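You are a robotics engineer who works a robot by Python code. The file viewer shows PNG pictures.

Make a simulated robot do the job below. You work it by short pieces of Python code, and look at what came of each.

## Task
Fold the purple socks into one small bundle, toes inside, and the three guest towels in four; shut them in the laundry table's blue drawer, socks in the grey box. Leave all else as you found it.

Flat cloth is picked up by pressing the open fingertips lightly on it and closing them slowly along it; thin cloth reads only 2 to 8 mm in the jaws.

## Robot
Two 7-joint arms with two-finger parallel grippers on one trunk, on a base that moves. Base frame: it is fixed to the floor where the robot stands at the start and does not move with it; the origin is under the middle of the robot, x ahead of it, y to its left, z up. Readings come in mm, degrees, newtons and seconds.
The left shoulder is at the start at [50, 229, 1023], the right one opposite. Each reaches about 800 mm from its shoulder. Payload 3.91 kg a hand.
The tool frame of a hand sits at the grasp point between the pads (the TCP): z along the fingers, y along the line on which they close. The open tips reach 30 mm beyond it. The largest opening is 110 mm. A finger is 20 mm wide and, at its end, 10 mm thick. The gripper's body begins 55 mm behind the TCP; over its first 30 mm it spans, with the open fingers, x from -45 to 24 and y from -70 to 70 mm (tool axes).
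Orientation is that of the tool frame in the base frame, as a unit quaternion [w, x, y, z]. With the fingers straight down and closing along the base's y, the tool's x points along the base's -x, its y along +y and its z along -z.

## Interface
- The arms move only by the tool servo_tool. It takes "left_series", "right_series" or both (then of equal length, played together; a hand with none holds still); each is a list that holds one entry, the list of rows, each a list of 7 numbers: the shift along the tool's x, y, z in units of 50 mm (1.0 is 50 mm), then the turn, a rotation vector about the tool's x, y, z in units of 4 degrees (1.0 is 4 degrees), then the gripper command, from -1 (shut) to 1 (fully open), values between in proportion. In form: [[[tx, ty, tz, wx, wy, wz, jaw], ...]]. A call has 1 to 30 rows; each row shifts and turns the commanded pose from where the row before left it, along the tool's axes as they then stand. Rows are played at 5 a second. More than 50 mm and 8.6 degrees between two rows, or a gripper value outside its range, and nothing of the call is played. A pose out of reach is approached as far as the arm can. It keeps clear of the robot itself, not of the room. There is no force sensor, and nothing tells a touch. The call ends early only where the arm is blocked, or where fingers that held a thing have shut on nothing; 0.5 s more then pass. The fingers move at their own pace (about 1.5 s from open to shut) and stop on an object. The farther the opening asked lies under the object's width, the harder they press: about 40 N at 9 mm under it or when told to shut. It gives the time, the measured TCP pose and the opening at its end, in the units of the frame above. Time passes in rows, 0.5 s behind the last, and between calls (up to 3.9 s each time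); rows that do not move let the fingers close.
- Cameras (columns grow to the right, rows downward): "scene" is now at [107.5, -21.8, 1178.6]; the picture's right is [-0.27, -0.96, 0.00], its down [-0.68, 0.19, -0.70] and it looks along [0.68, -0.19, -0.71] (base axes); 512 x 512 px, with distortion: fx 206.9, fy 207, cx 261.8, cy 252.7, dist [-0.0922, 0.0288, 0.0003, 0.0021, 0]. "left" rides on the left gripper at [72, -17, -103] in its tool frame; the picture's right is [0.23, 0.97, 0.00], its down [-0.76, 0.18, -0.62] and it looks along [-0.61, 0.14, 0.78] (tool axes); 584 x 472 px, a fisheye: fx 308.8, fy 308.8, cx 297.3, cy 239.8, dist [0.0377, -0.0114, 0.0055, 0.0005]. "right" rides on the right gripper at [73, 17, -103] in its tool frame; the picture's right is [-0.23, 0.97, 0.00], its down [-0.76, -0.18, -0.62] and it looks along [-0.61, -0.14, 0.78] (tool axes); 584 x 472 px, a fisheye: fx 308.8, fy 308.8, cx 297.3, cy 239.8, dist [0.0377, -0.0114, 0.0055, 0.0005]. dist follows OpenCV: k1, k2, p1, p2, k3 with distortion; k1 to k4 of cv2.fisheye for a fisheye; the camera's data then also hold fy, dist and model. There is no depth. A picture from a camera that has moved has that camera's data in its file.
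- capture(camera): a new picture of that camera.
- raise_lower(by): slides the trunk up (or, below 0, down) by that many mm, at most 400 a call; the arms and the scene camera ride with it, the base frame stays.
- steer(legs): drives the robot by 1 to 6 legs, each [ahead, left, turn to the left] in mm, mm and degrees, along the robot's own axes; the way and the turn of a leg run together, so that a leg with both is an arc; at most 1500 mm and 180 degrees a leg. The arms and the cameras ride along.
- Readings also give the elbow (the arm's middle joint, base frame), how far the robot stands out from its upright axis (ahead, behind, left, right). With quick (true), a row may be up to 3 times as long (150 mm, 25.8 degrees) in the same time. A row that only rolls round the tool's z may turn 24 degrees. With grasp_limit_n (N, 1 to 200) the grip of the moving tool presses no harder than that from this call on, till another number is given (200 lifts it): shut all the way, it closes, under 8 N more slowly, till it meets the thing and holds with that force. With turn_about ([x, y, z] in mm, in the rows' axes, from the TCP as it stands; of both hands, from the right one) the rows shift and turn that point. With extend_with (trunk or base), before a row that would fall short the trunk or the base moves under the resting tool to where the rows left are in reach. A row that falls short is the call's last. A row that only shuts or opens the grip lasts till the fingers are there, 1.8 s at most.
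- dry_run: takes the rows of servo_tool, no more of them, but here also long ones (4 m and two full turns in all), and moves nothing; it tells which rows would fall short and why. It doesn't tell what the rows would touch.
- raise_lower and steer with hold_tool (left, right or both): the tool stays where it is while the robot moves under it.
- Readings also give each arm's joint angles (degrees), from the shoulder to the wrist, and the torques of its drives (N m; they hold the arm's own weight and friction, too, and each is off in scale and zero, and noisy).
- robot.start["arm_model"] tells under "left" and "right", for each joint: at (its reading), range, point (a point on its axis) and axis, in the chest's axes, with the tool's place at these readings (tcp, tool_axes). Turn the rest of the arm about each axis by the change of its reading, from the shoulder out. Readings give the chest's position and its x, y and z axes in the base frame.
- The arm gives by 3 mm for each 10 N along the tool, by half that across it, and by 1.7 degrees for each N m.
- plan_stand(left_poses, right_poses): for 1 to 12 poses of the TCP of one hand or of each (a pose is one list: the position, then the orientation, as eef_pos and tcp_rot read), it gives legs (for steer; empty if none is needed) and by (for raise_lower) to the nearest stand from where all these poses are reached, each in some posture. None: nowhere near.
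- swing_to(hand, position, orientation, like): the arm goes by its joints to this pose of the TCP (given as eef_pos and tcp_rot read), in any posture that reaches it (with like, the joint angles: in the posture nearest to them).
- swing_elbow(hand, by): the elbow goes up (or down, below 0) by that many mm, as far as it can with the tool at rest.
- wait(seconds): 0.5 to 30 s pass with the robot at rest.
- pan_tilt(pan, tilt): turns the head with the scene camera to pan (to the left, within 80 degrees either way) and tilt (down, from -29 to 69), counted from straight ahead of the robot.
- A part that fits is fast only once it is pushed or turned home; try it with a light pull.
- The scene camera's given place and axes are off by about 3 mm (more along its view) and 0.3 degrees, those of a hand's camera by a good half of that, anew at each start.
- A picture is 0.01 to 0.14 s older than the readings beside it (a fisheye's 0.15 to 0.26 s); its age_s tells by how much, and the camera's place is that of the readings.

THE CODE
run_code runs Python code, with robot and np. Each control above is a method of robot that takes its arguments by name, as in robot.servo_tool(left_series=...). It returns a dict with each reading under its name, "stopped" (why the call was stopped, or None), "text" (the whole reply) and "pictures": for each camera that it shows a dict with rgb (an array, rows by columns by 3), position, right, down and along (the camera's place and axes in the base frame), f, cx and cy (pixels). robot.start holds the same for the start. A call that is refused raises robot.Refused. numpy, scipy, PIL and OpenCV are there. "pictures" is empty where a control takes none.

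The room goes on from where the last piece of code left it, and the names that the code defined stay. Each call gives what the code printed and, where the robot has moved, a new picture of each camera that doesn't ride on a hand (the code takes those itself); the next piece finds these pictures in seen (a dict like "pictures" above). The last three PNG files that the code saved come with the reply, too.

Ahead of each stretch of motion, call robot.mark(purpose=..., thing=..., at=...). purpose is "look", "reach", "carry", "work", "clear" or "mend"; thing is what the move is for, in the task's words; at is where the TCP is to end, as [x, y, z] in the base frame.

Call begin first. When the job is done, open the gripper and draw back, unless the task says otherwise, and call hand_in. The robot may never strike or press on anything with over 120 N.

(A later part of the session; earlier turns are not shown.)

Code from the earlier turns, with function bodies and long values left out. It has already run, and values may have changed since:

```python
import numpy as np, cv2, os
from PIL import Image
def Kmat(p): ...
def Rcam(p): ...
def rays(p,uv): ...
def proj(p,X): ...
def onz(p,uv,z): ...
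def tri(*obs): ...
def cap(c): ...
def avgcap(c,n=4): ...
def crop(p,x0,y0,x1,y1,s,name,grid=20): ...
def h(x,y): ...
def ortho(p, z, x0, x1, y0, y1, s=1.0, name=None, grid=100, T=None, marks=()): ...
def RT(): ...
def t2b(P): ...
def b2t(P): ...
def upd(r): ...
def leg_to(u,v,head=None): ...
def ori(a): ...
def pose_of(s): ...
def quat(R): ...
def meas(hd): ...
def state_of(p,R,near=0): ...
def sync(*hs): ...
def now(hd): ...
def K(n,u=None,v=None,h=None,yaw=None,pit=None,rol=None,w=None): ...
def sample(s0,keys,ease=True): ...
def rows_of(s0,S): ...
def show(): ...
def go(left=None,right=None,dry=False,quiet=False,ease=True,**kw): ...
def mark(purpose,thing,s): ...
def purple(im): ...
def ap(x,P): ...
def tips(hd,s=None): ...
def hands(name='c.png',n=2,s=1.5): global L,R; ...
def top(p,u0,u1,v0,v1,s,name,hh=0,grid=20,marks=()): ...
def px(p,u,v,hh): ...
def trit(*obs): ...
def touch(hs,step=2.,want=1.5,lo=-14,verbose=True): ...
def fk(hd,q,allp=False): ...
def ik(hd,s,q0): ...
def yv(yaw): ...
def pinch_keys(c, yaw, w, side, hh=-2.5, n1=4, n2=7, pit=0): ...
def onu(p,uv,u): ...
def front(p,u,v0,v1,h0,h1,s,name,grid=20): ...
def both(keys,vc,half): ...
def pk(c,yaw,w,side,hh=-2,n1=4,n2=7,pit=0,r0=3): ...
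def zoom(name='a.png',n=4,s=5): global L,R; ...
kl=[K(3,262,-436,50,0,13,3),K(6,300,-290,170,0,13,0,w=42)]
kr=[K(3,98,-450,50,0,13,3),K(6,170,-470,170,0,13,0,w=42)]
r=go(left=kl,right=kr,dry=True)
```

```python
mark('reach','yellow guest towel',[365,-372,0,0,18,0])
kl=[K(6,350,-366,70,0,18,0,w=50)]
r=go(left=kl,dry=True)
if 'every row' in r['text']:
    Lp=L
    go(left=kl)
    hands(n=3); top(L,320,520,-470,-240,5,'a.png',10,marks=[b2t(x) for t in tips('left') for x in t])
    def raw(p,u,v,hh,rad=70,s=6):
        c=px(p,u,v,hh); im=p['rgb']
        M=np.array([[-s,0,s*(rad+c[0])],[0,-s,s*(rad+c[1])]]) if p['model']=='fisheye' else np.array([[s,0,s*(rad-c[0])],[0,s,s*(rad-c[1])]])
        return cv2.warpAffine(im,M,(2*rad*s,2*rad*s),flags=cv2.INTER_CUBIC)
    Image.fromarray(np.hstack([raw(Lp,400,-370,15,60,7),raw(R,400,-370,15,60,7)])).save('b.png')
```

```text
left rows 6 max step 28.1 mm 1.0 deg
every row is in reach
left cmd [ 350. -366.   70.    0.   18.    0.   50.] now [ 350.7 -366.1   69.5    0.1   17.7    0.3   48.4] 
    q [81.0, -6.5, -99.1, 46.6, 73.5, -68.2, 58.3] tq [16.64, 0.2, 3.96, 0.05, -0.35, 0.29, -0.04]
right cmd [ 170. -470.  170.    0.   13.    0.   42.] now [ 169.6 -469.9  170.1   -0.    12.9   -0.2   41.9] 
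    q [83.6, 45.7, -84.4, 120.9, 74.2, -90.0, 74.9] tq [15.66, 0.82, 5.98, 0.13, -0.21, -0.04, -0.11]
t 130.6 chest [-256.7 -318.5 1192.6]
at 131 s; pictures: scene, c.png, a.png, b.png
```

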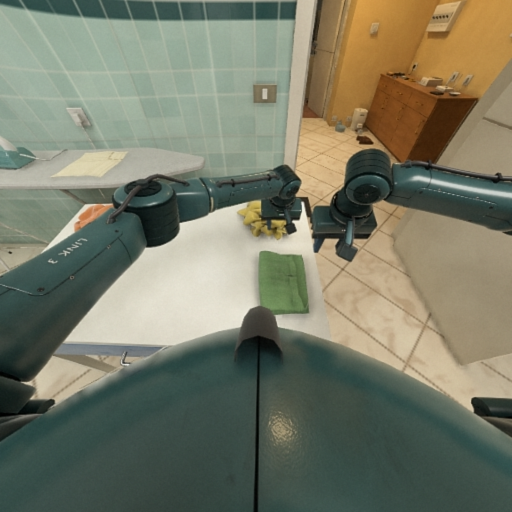

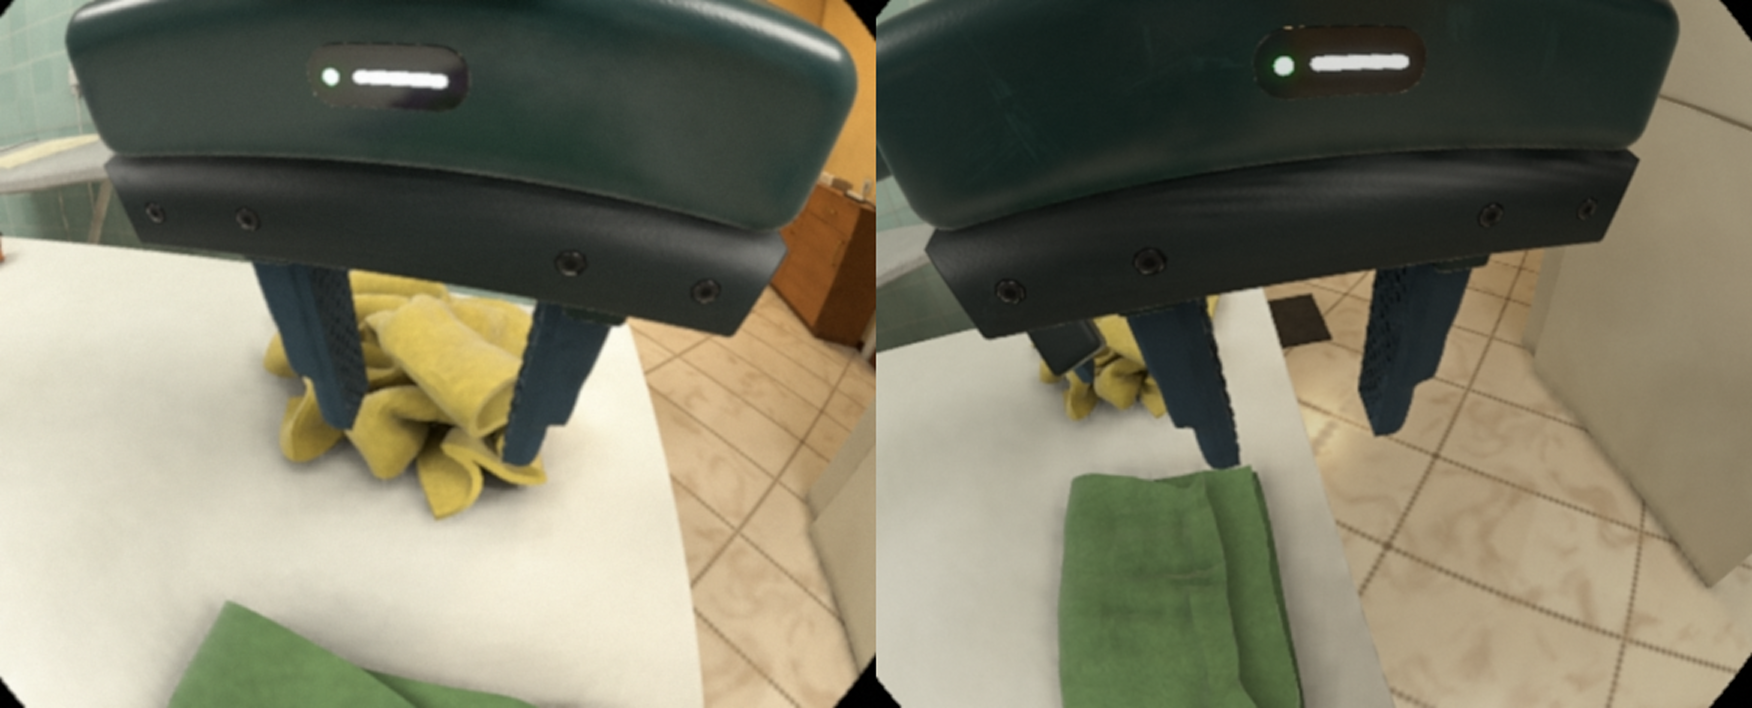

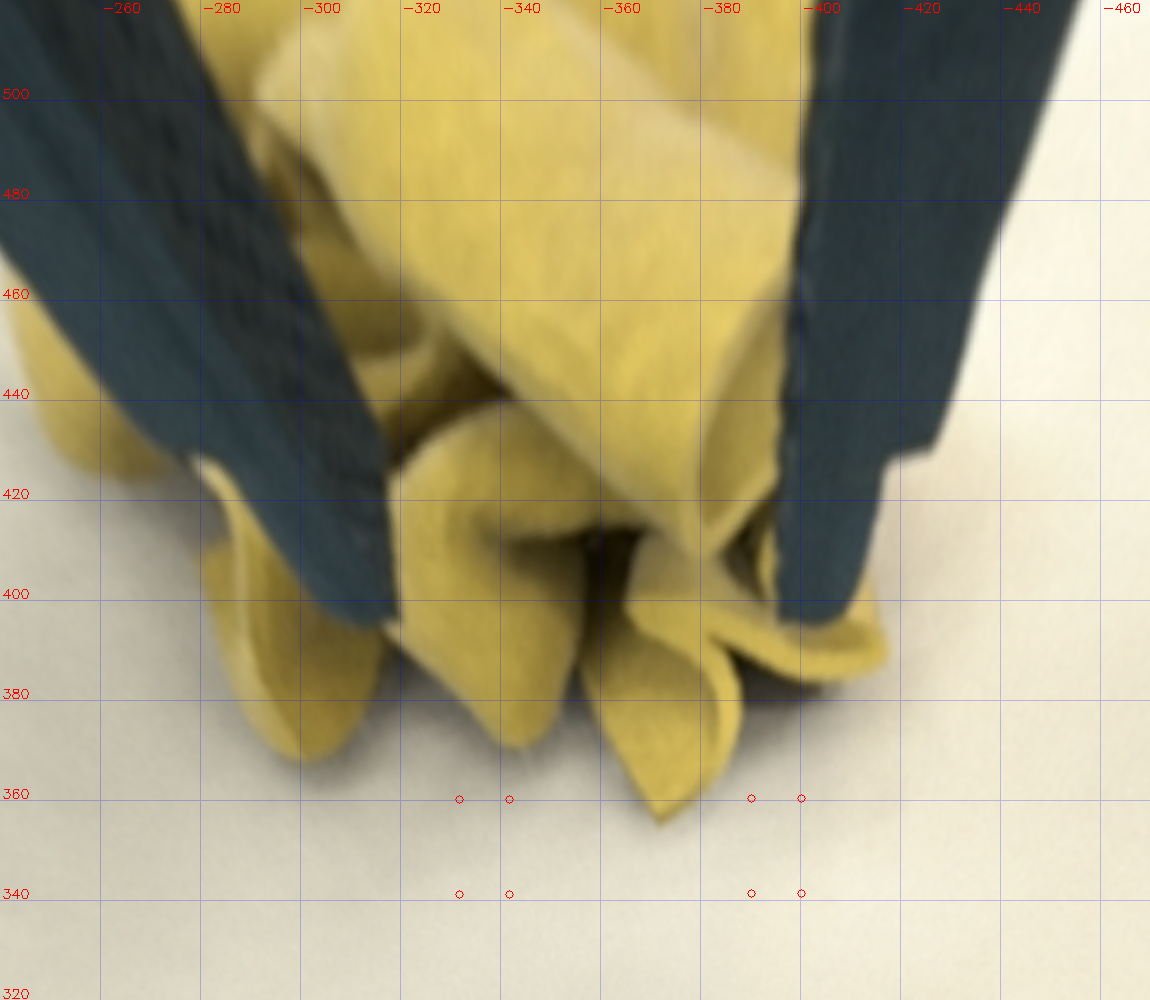

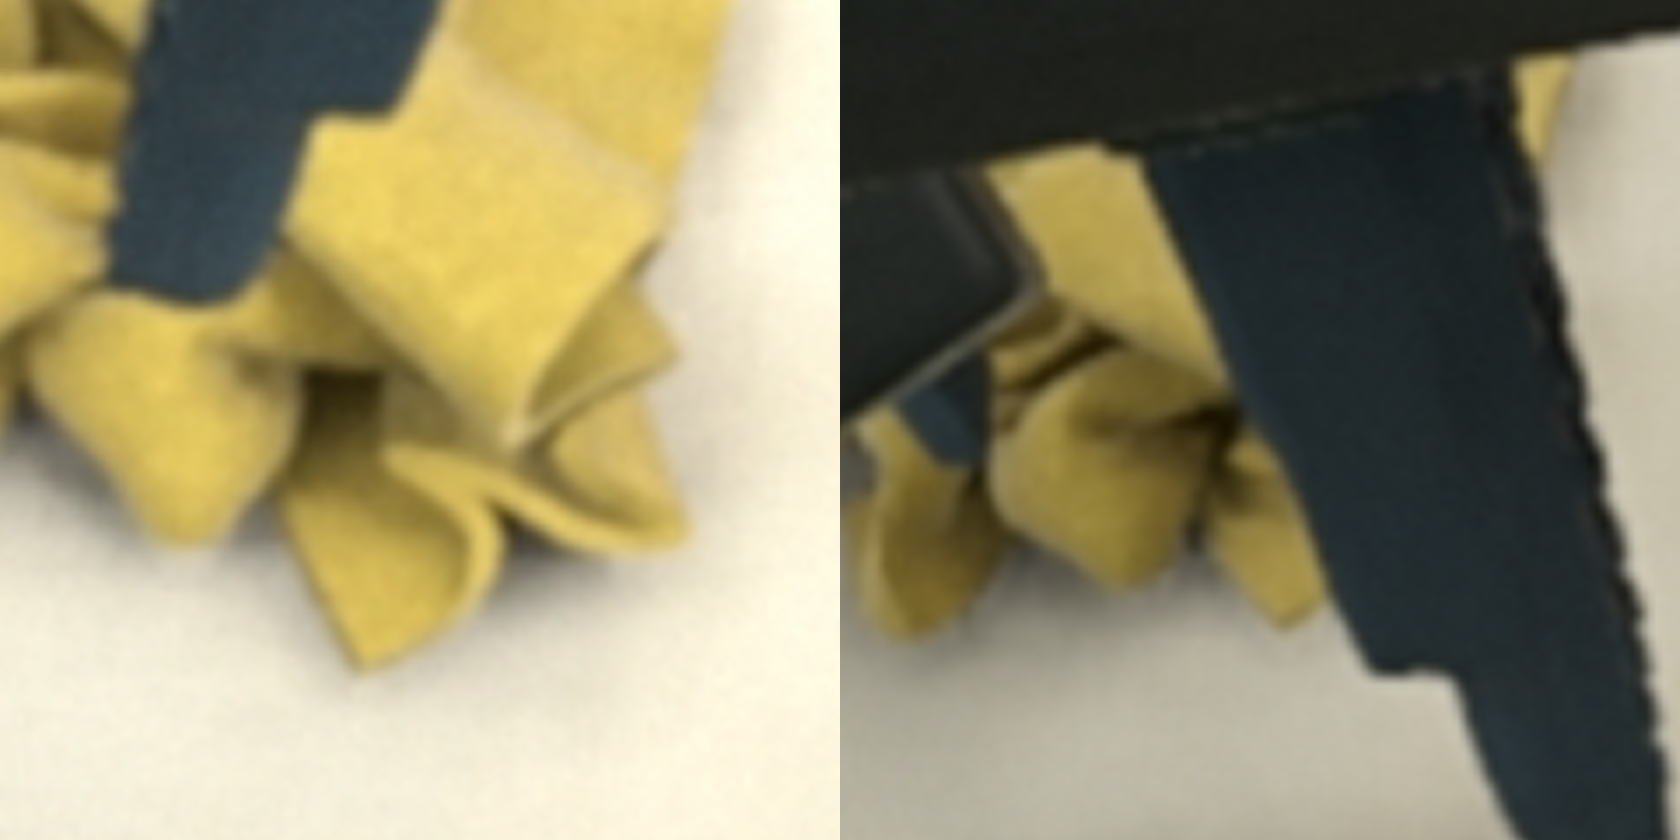

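```python
kl=[K(4,362,-382,28,-20,18,0,w=26),K(3,370,-385,2.5)]
r=go(left=kl,dry=True)
if 'every row' in r['text']:
    go(left=kl)
    zoom()
```

```text
left rows 7 max step 13.3 mm 6.7 deg
every row is in reach
left cmd [ 370.  -385.     2.5  -20.    18.     0.    26. ] now [ 370.9 -384.1    3.2  -19.8   18.     0.1   26.4] 
    q [71.2, -19.7, -94.3, 14.4, 77.5, -56.4, 18.2] tq [14.23, -1.44, 1.05, 0.2, -0.03, 0.32, -0.11]
right cmd [ 170. -470.  170.    0.   13.    0.   42.] now [ 169.2 -470.   170.1   -0.    12.9   -0.2   41.9] 
    q [83.6, 45.7, -84.4, 120.9, 74.2, -89.9, 74.9] tq [15.61, 0.34, 5.98, 0.14, -0.22, -0.08, -0.1]
t 132.5 chest [-257.  -318.3 1192.7]
at 132 s; pictures: scene, a.png
```

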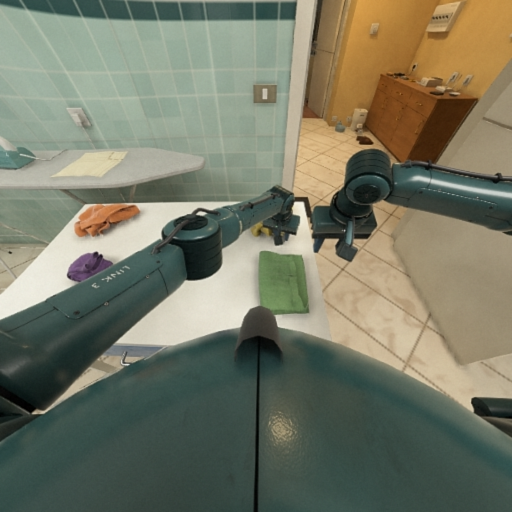

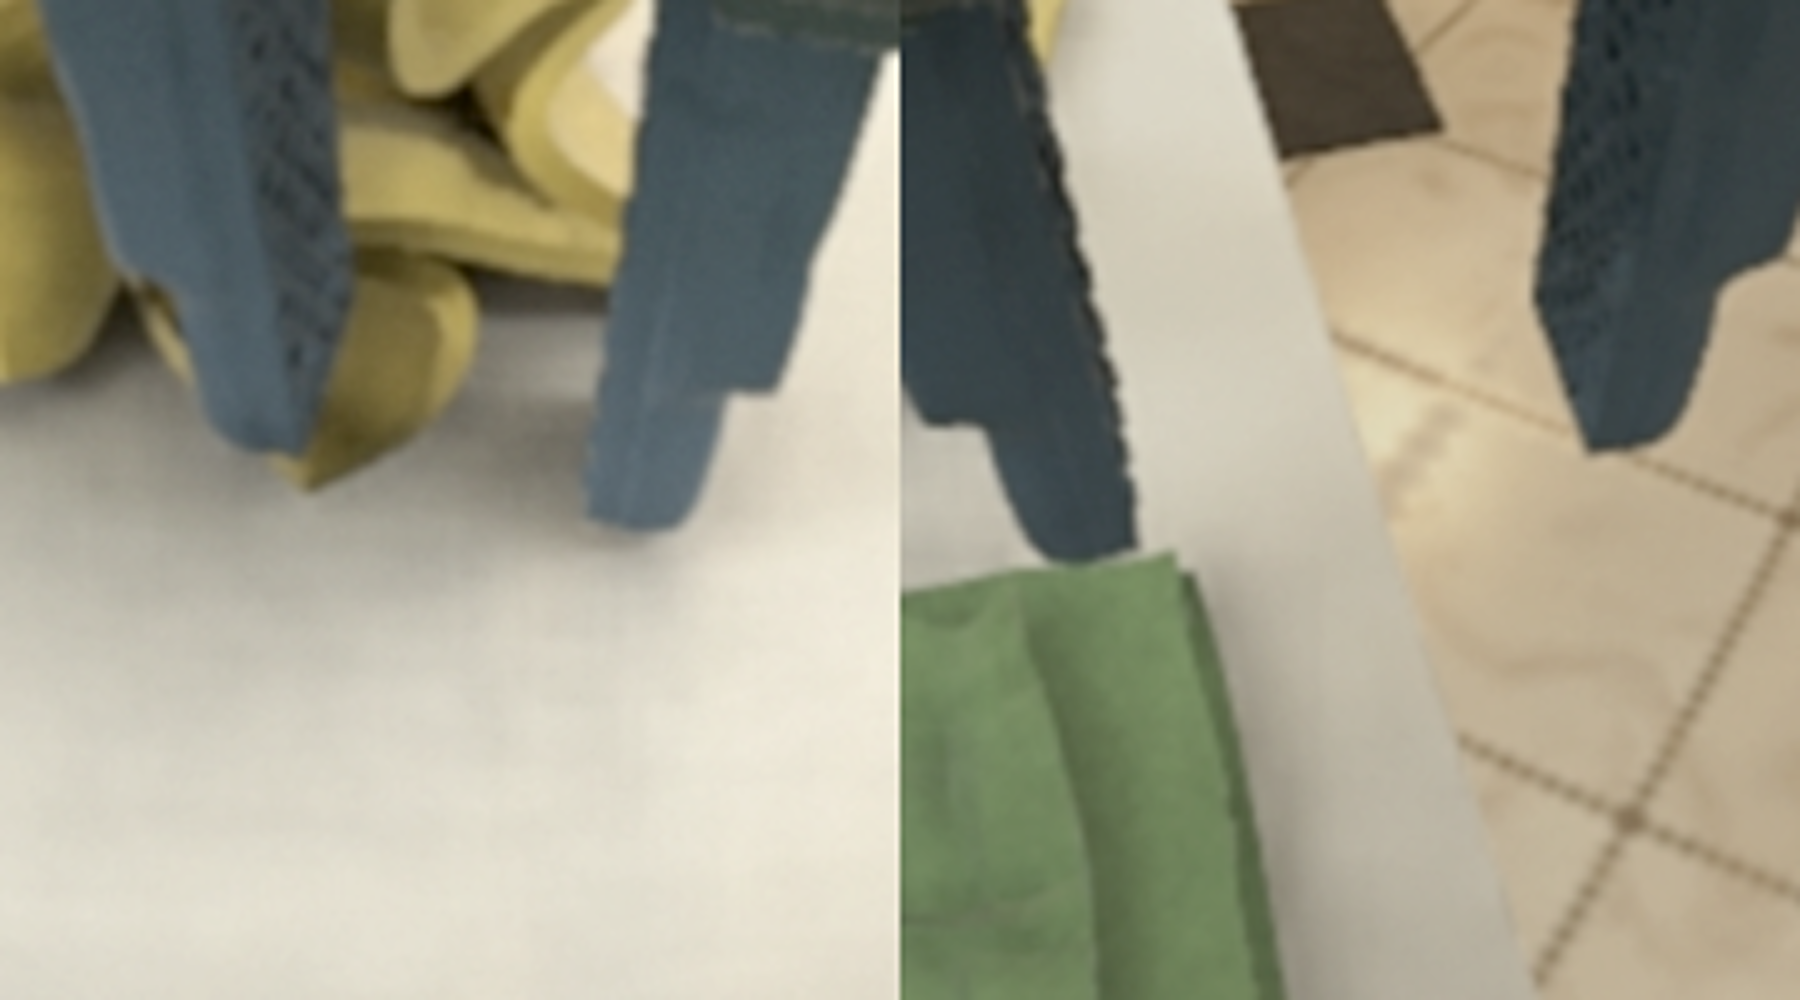

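```python
go(left=[K(5,374,-374,1.5,w=0),K(2)],ease=False)
zoom()
```

```text
left cmd [ 374.  -374.     1.5  -20.    18.     0.     0. ] now [ 375.  -373.8    3.1  -20.    18.2   -0.     0. ] 
    q [71.5, -16.1, -94.4, 19.5, 76.8, -56.3, 19.8] tq [13.36, -1.75, 1.3, 0.97, 0.11, 0.0, -0.05]
right cmd [ 170. -470.  170.    0.   13.    0.   42.] now [ 169.1 -470.   170.2   -0.    12.9   -0.2   41.9] 
    q [83.6, 45.7, -84.4, 120.9, 74.2, -89.9, 74.9] tq [16.16, 0.13, 5.96, 0.13, -0.2, -0.09, -0.09]
t 134.7 chest [-257.1 -318.3 1192.6]
at 135 s; pictures: scene, a.png
```

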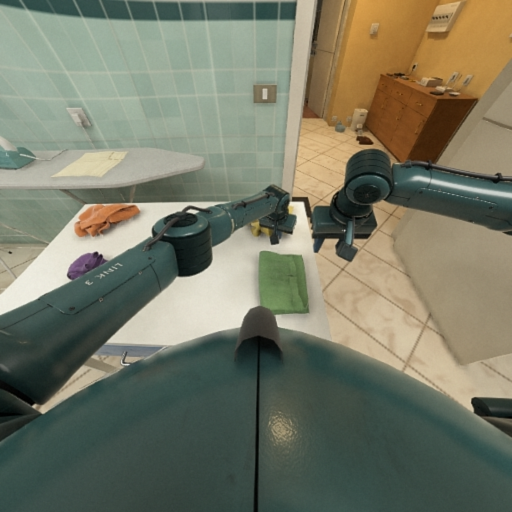

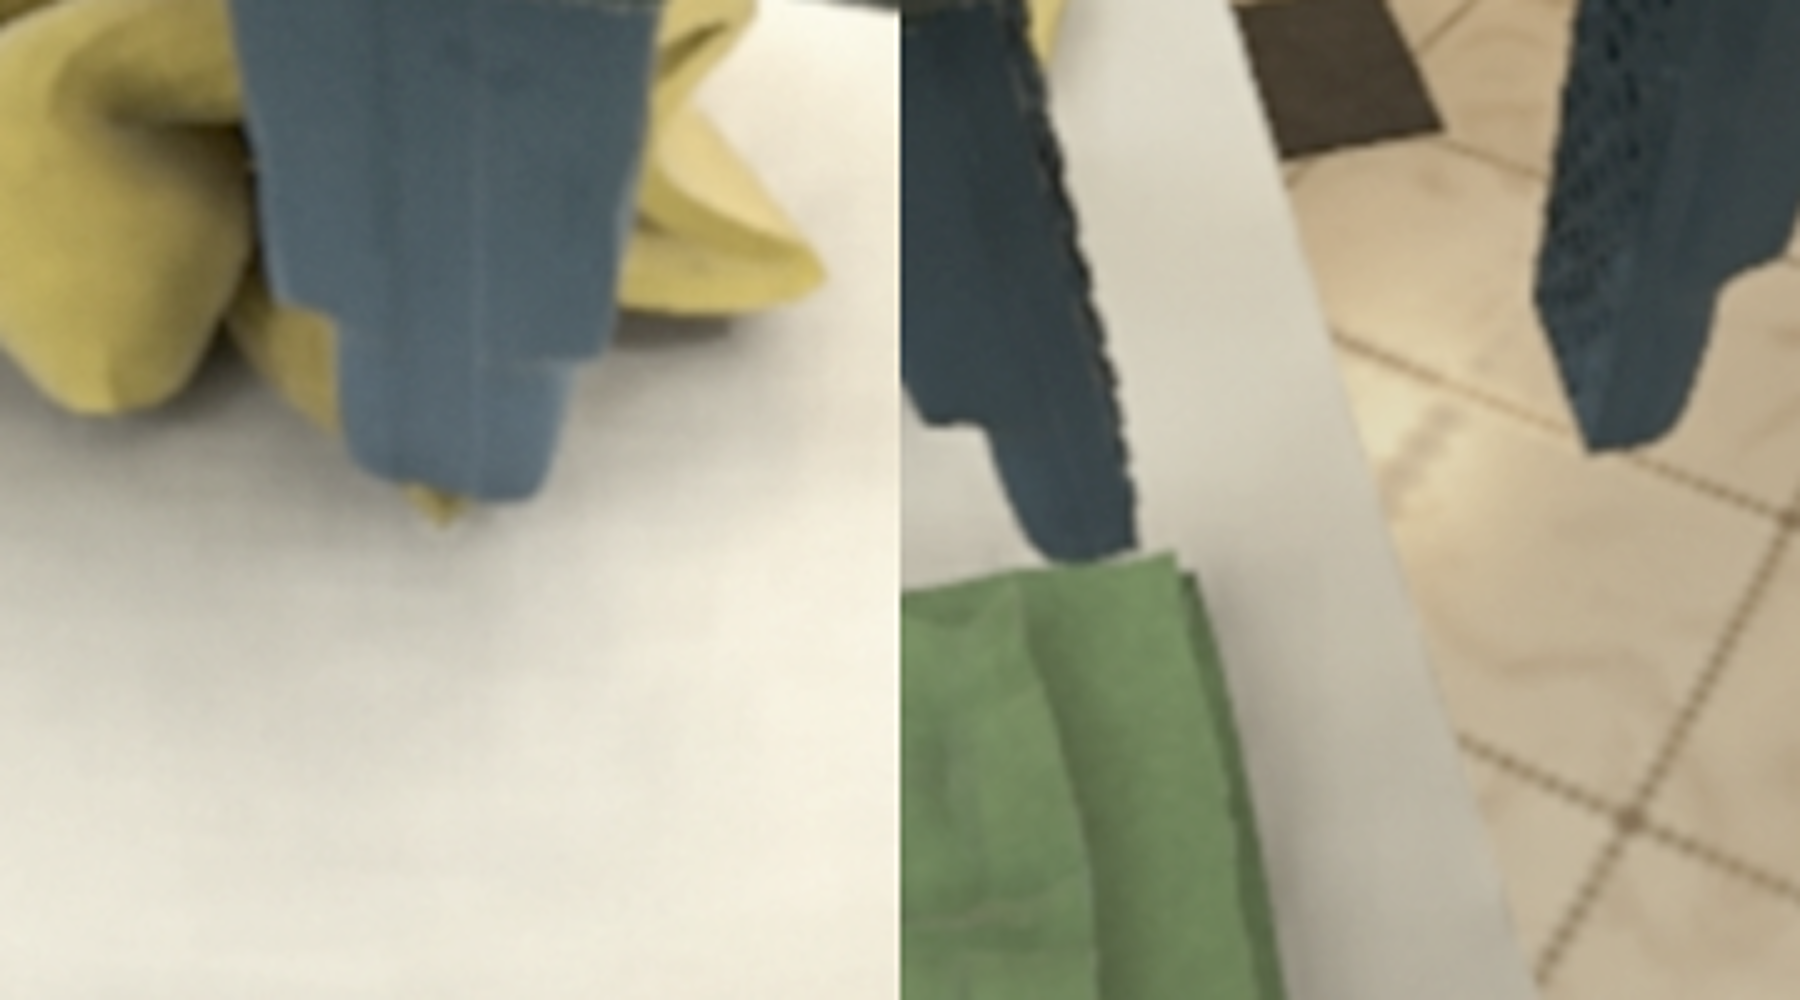

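```python
mark('mend','yellow guest towel',[368,-384,18,-20,18,0])
go(left=[K(4,366,-384,18,w=40)])
zoom(); top(L,320,460,-450,-290,6,'b.png',4,marks=[b2t(x) for t in tips('left') for x in t])
```

```text
left cmd [ 366. -384.   18.  -20.   18.    0.   40.] now [ 366.9 -383.7   17.9  -20.    18.    -0.1   40.3] 
    q [73.3, -13.3, -95.0, 27.9, 75.3, -58.7, 25.7] tq [16.87, -0.81, 2.29, 0.68, -0.2, 0.28, -0.04]
right cmd [ 170. -470.  170.    0.   13.    0.   42.] now [ 169.4 -470.   170.1   -0.    12.9   -0.2   41.9] 
    q [83.6, 45.7, -84.4, 120.9, 74.2, -90.0, 74.9] tq [15.91, 0.3, 5.93, 0.2, -0.22, -0.09, -0.1]
t 135.8 chest [-256.8 -318.5 1192.6]
at 136 s; pictures: scene, a.png, b.png
```

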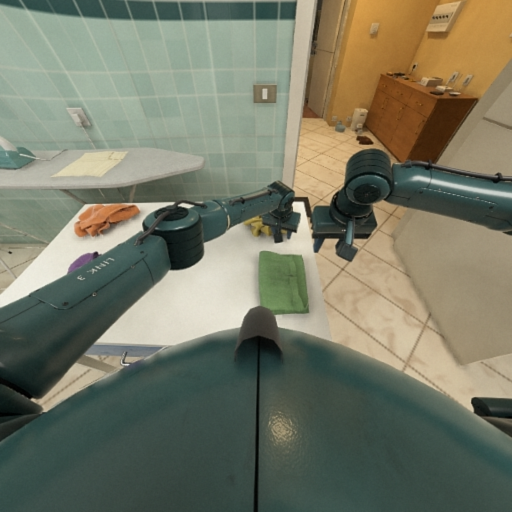

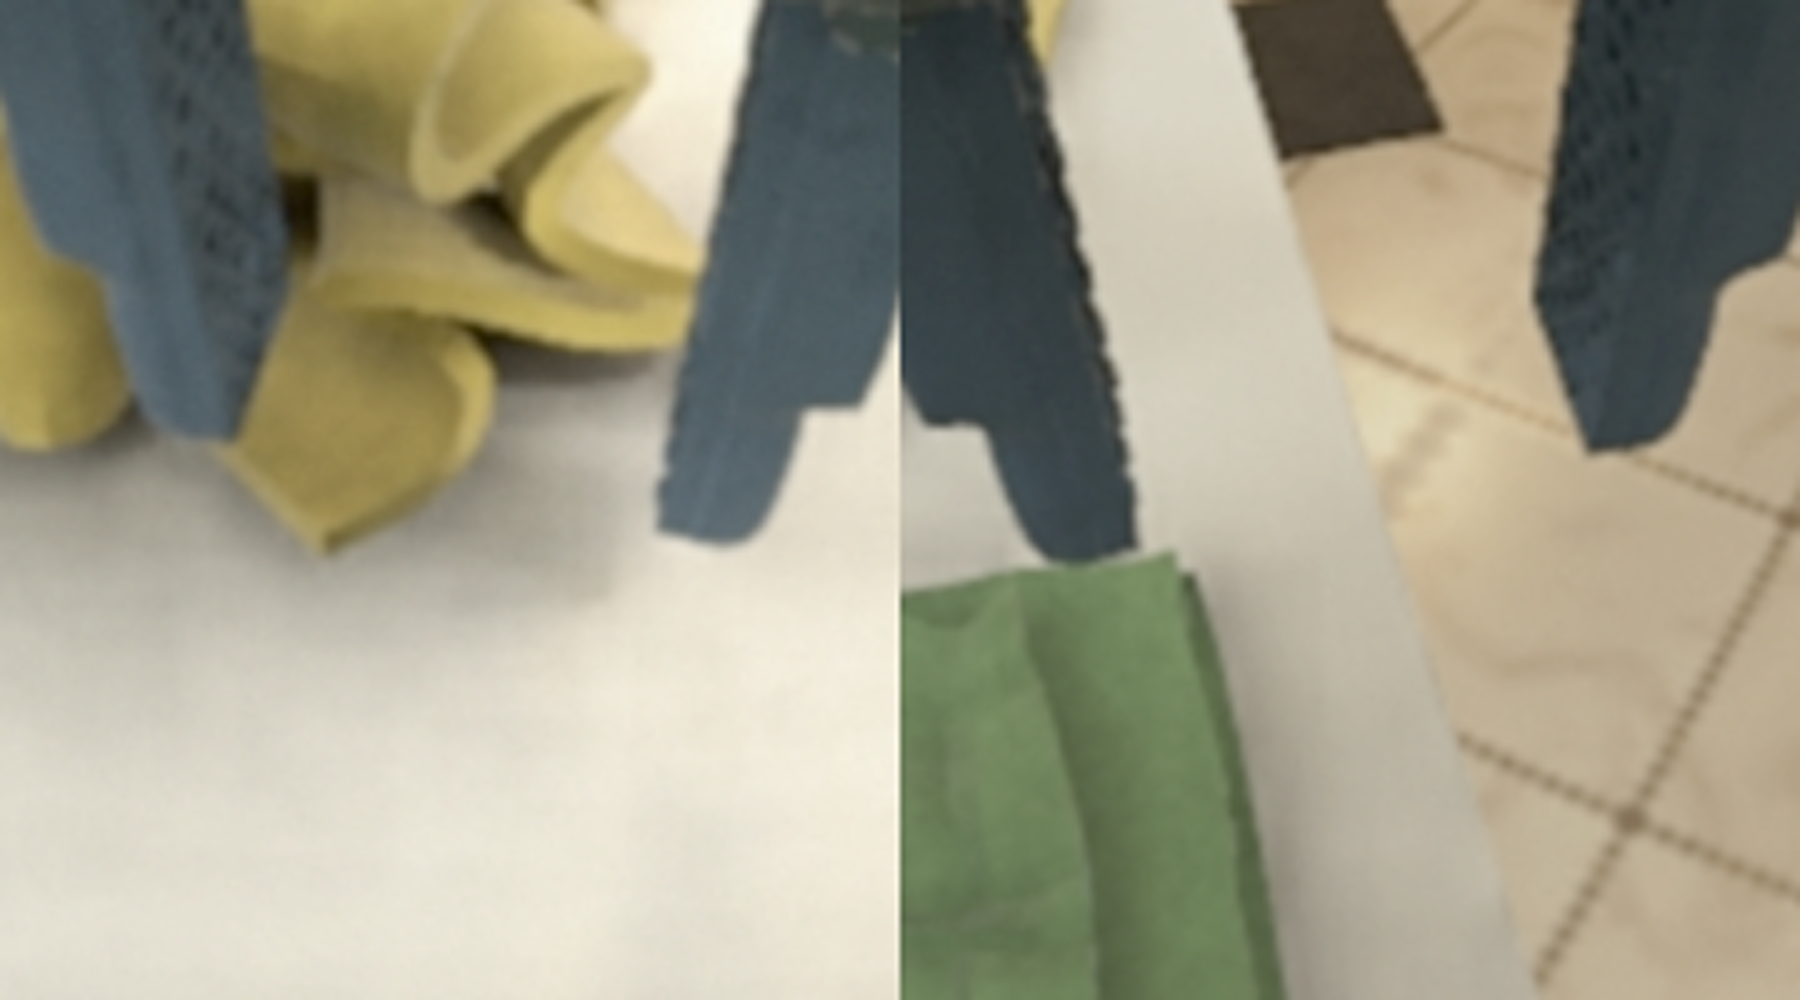

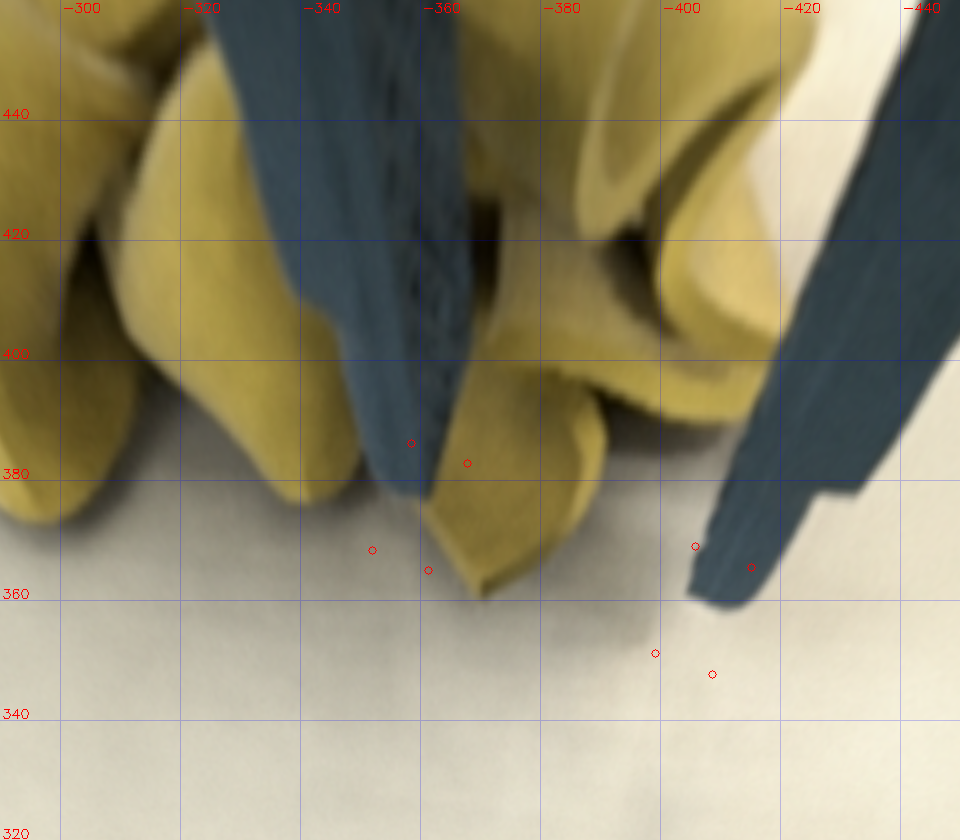

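```python
kl=[K(4,381,-379,3,-14,21,0,w=42),K(6,383,-374,2,w=0),K(2)]
r=go(left=kl,dry=True,ease=False)
if 'every row' in r['text']:
    go(left=kl,ease=False)
    zoom()
```

```text
left rows 12 max step 6.6 mm 2.2 deg
every row is in reach
left cmd [ 383. -374.    2.  -14.   21.    0.    0.] now [ 384.1 -373.9    2.9  -14.    21.3   -0.1    3.4] 
    q [71.1, -16.5, -95.1, 19.7, 73.1, -53.9, 28.4] tq [14.68, -1.26, 1.4, 0.61, 0.02, 0.33, -0.04]
right cmd [ 170. -470.  170.    0.   13.    0.   42.] now [ 169.2 -470.   170.1   -0.    12.9   -0.2   41.9] 
    q [83.6, 45.7, -84.4, 120.9, 74.2, -89.9, 74.9] tq [16.0, 0.18, 5.96, 0.16, -0.21, -0.09, -0.09]
t 139.2 chest [-257.  -318.4 1192.6]
at 139 s; pictures: scene, a.png
```

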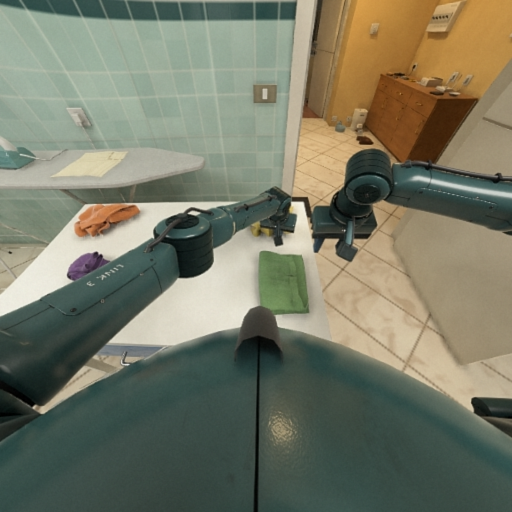

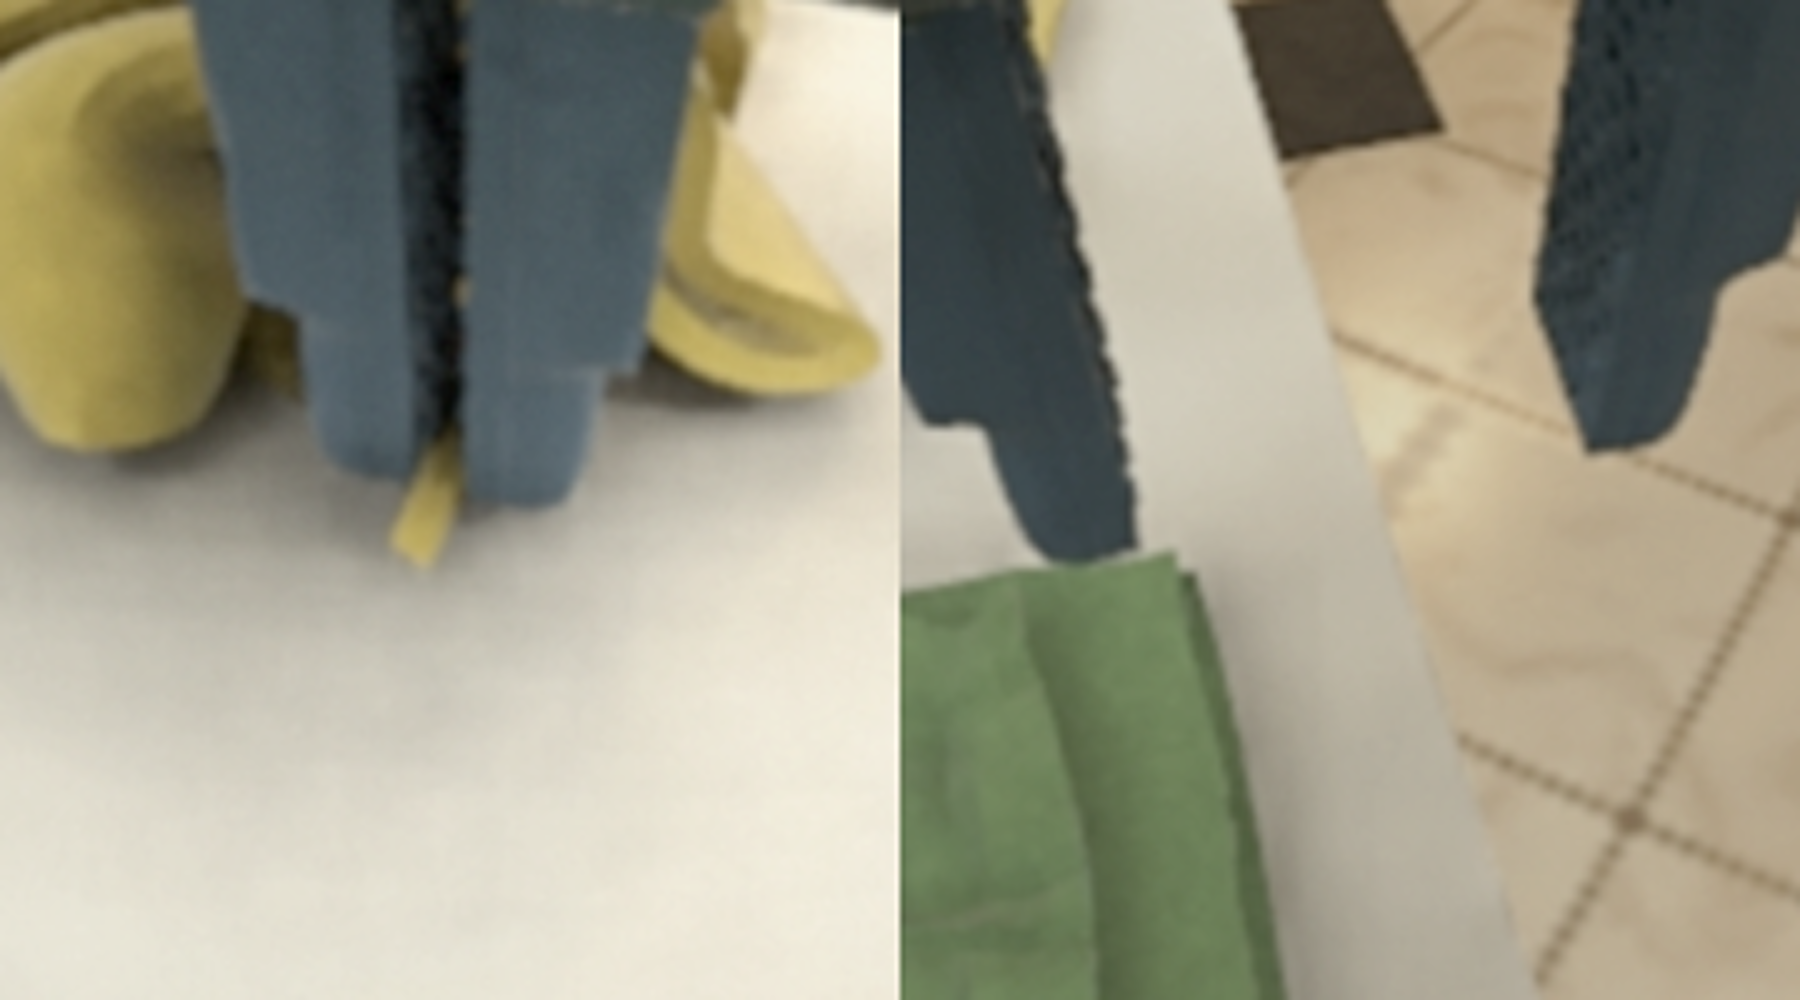

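```python
mark('work','yellow guest towel',[290,-130,90,-60,0,0])
kl=[K(3,368,-360,50,-20,18,0),K(7,290,-130,90,-62,0,0)]
r=go(left=kl,dry=True)
if 'every row' in r['text']:
    go(left=kl)
    hands(); S=avgcap('scene',3); top(S,200,620,-520,0,2.4,'a.png',10,50)
```

```text
left rows 10 max step 45.4 mm 8.3 deg
every row is in reach
left cmd [ 290. -130.   90.  -62.   -0.    0.    0.] now [ 290.6 -129.2   89.8  -62.     0.1    0.1    3.1] 
    q [85.0, 32.1, -97.6, 75.6, 88.3, -79.0, -18.3] tq [16.26, 0.37, 5.43, 0.51, -0.14, -0.09, -0.06]
right cmd [ 170. -470.  170.    0.   13.    0.   42.] now [ 169.4 -470.   169.8   -0.    12.8   -0.    41.9] 
    q [83.6, 45.7, -84.4, 120.9, 74.2, -89.9, 74.9] tq [16.29, -0.29, 5.94, 0.17, -0.22, -0.12, -0.08]
t 141.7 chest [-256.8 -318.6 1193.2]
at 142 s; pictures: scene, c.png, a.png
```

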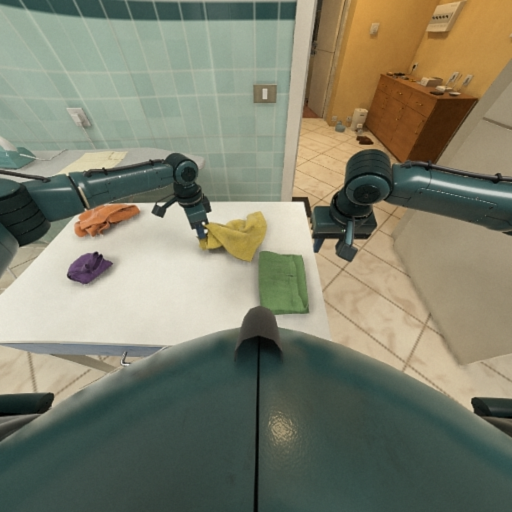

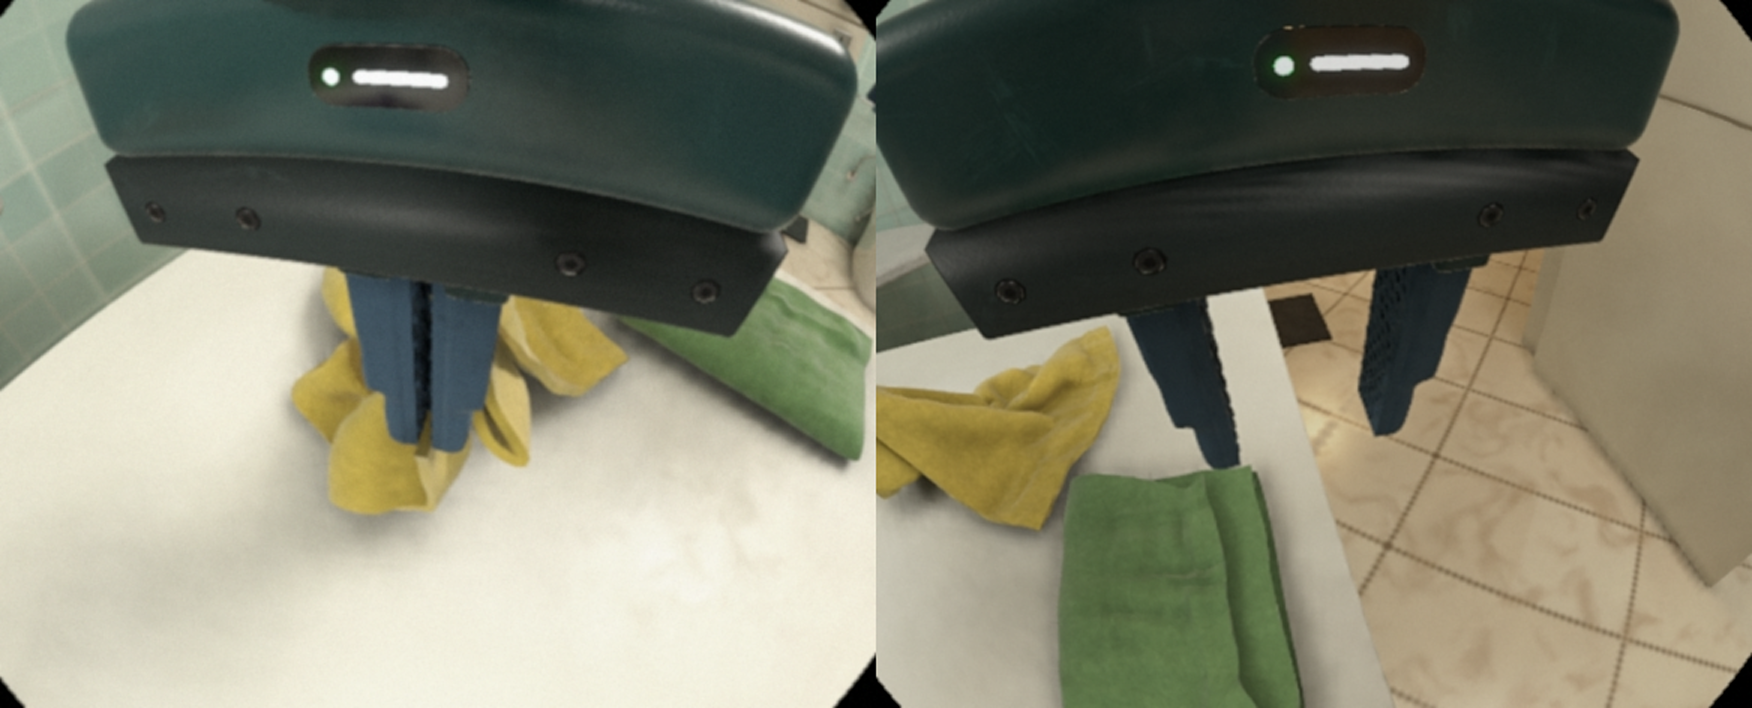

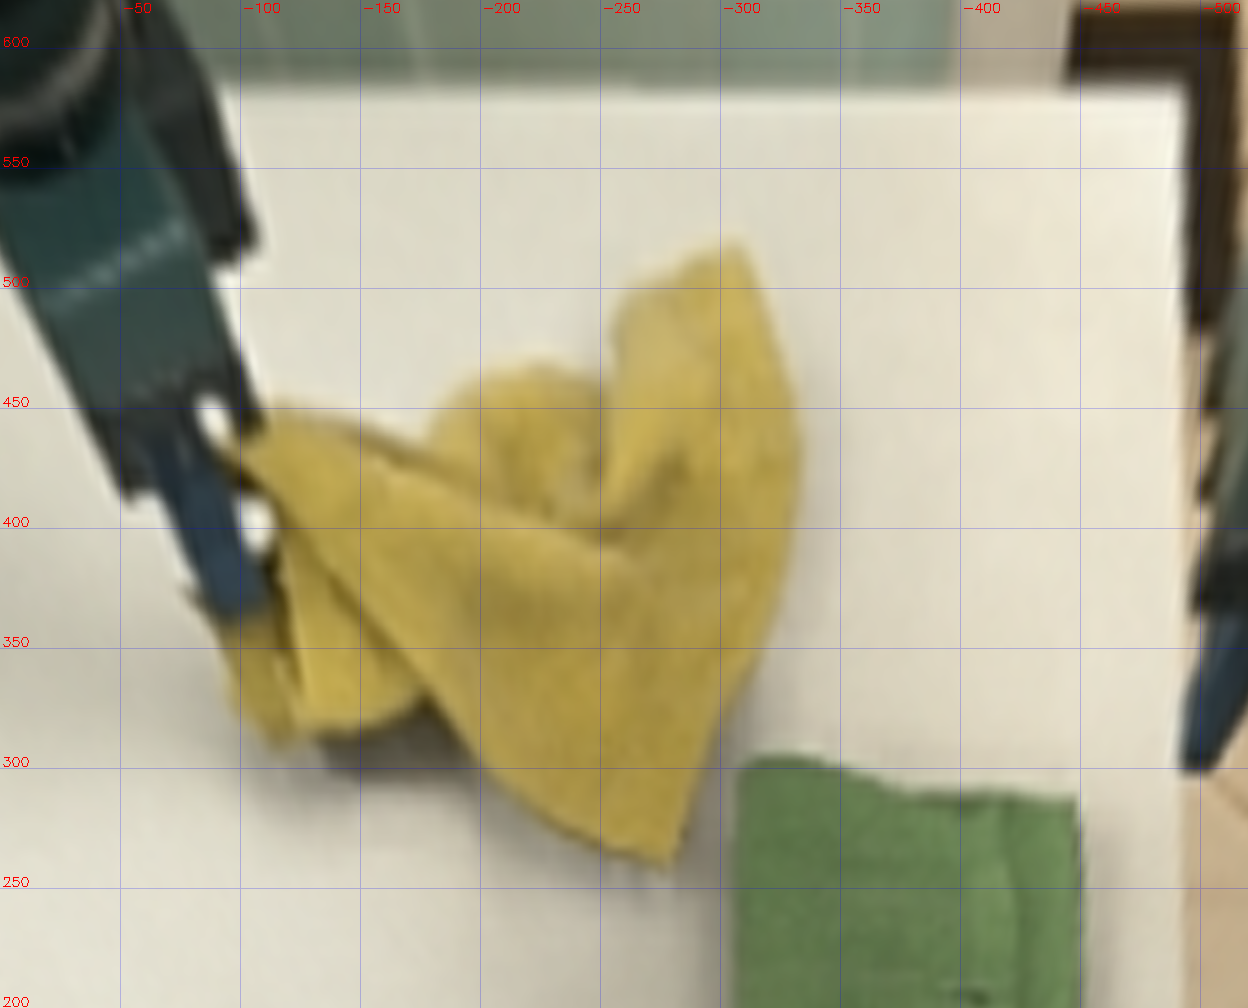

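```python
mark('work','yellow guest towel',[110,-100,60,-40,0,0])
kl=[K(8,110,-100,60,-40,0,0)]
go(left=kl)
hands(); S=avgcap('scene',3); top(S,50,550,-450,100,2.2,'a.png',10,50)
```

```text
left cmd [ 110. -100.   60.  -40.    0.    0.    0.] now [109.6 -98.8  60.2 -40.    0.1   0.2   3.1] 
    q [82.3, 56.0, -104.1, 120.6, 75.3, -74.8, 26.9] tq [9.85, 0.92, 5.41, 0.97, 0.12, -0.11, -0.03]
right cmd [ 170. -470.  170.    0.   13.    0.   42.] now [ 169.4 -470.   170.    -0.    12.9   -0.2   41.9] 
    q [83.5, 45.7, -84.5, 120.9, 74.1, -89.8, 74.9] tq [16.1, -0.03, 5.88, 0.17, -0.23, -0.12, -0.07]
t 143.9 chest [-256.9 -318.2 1194.2]
at 144 s; pictures: scene, c.png, a.png
```

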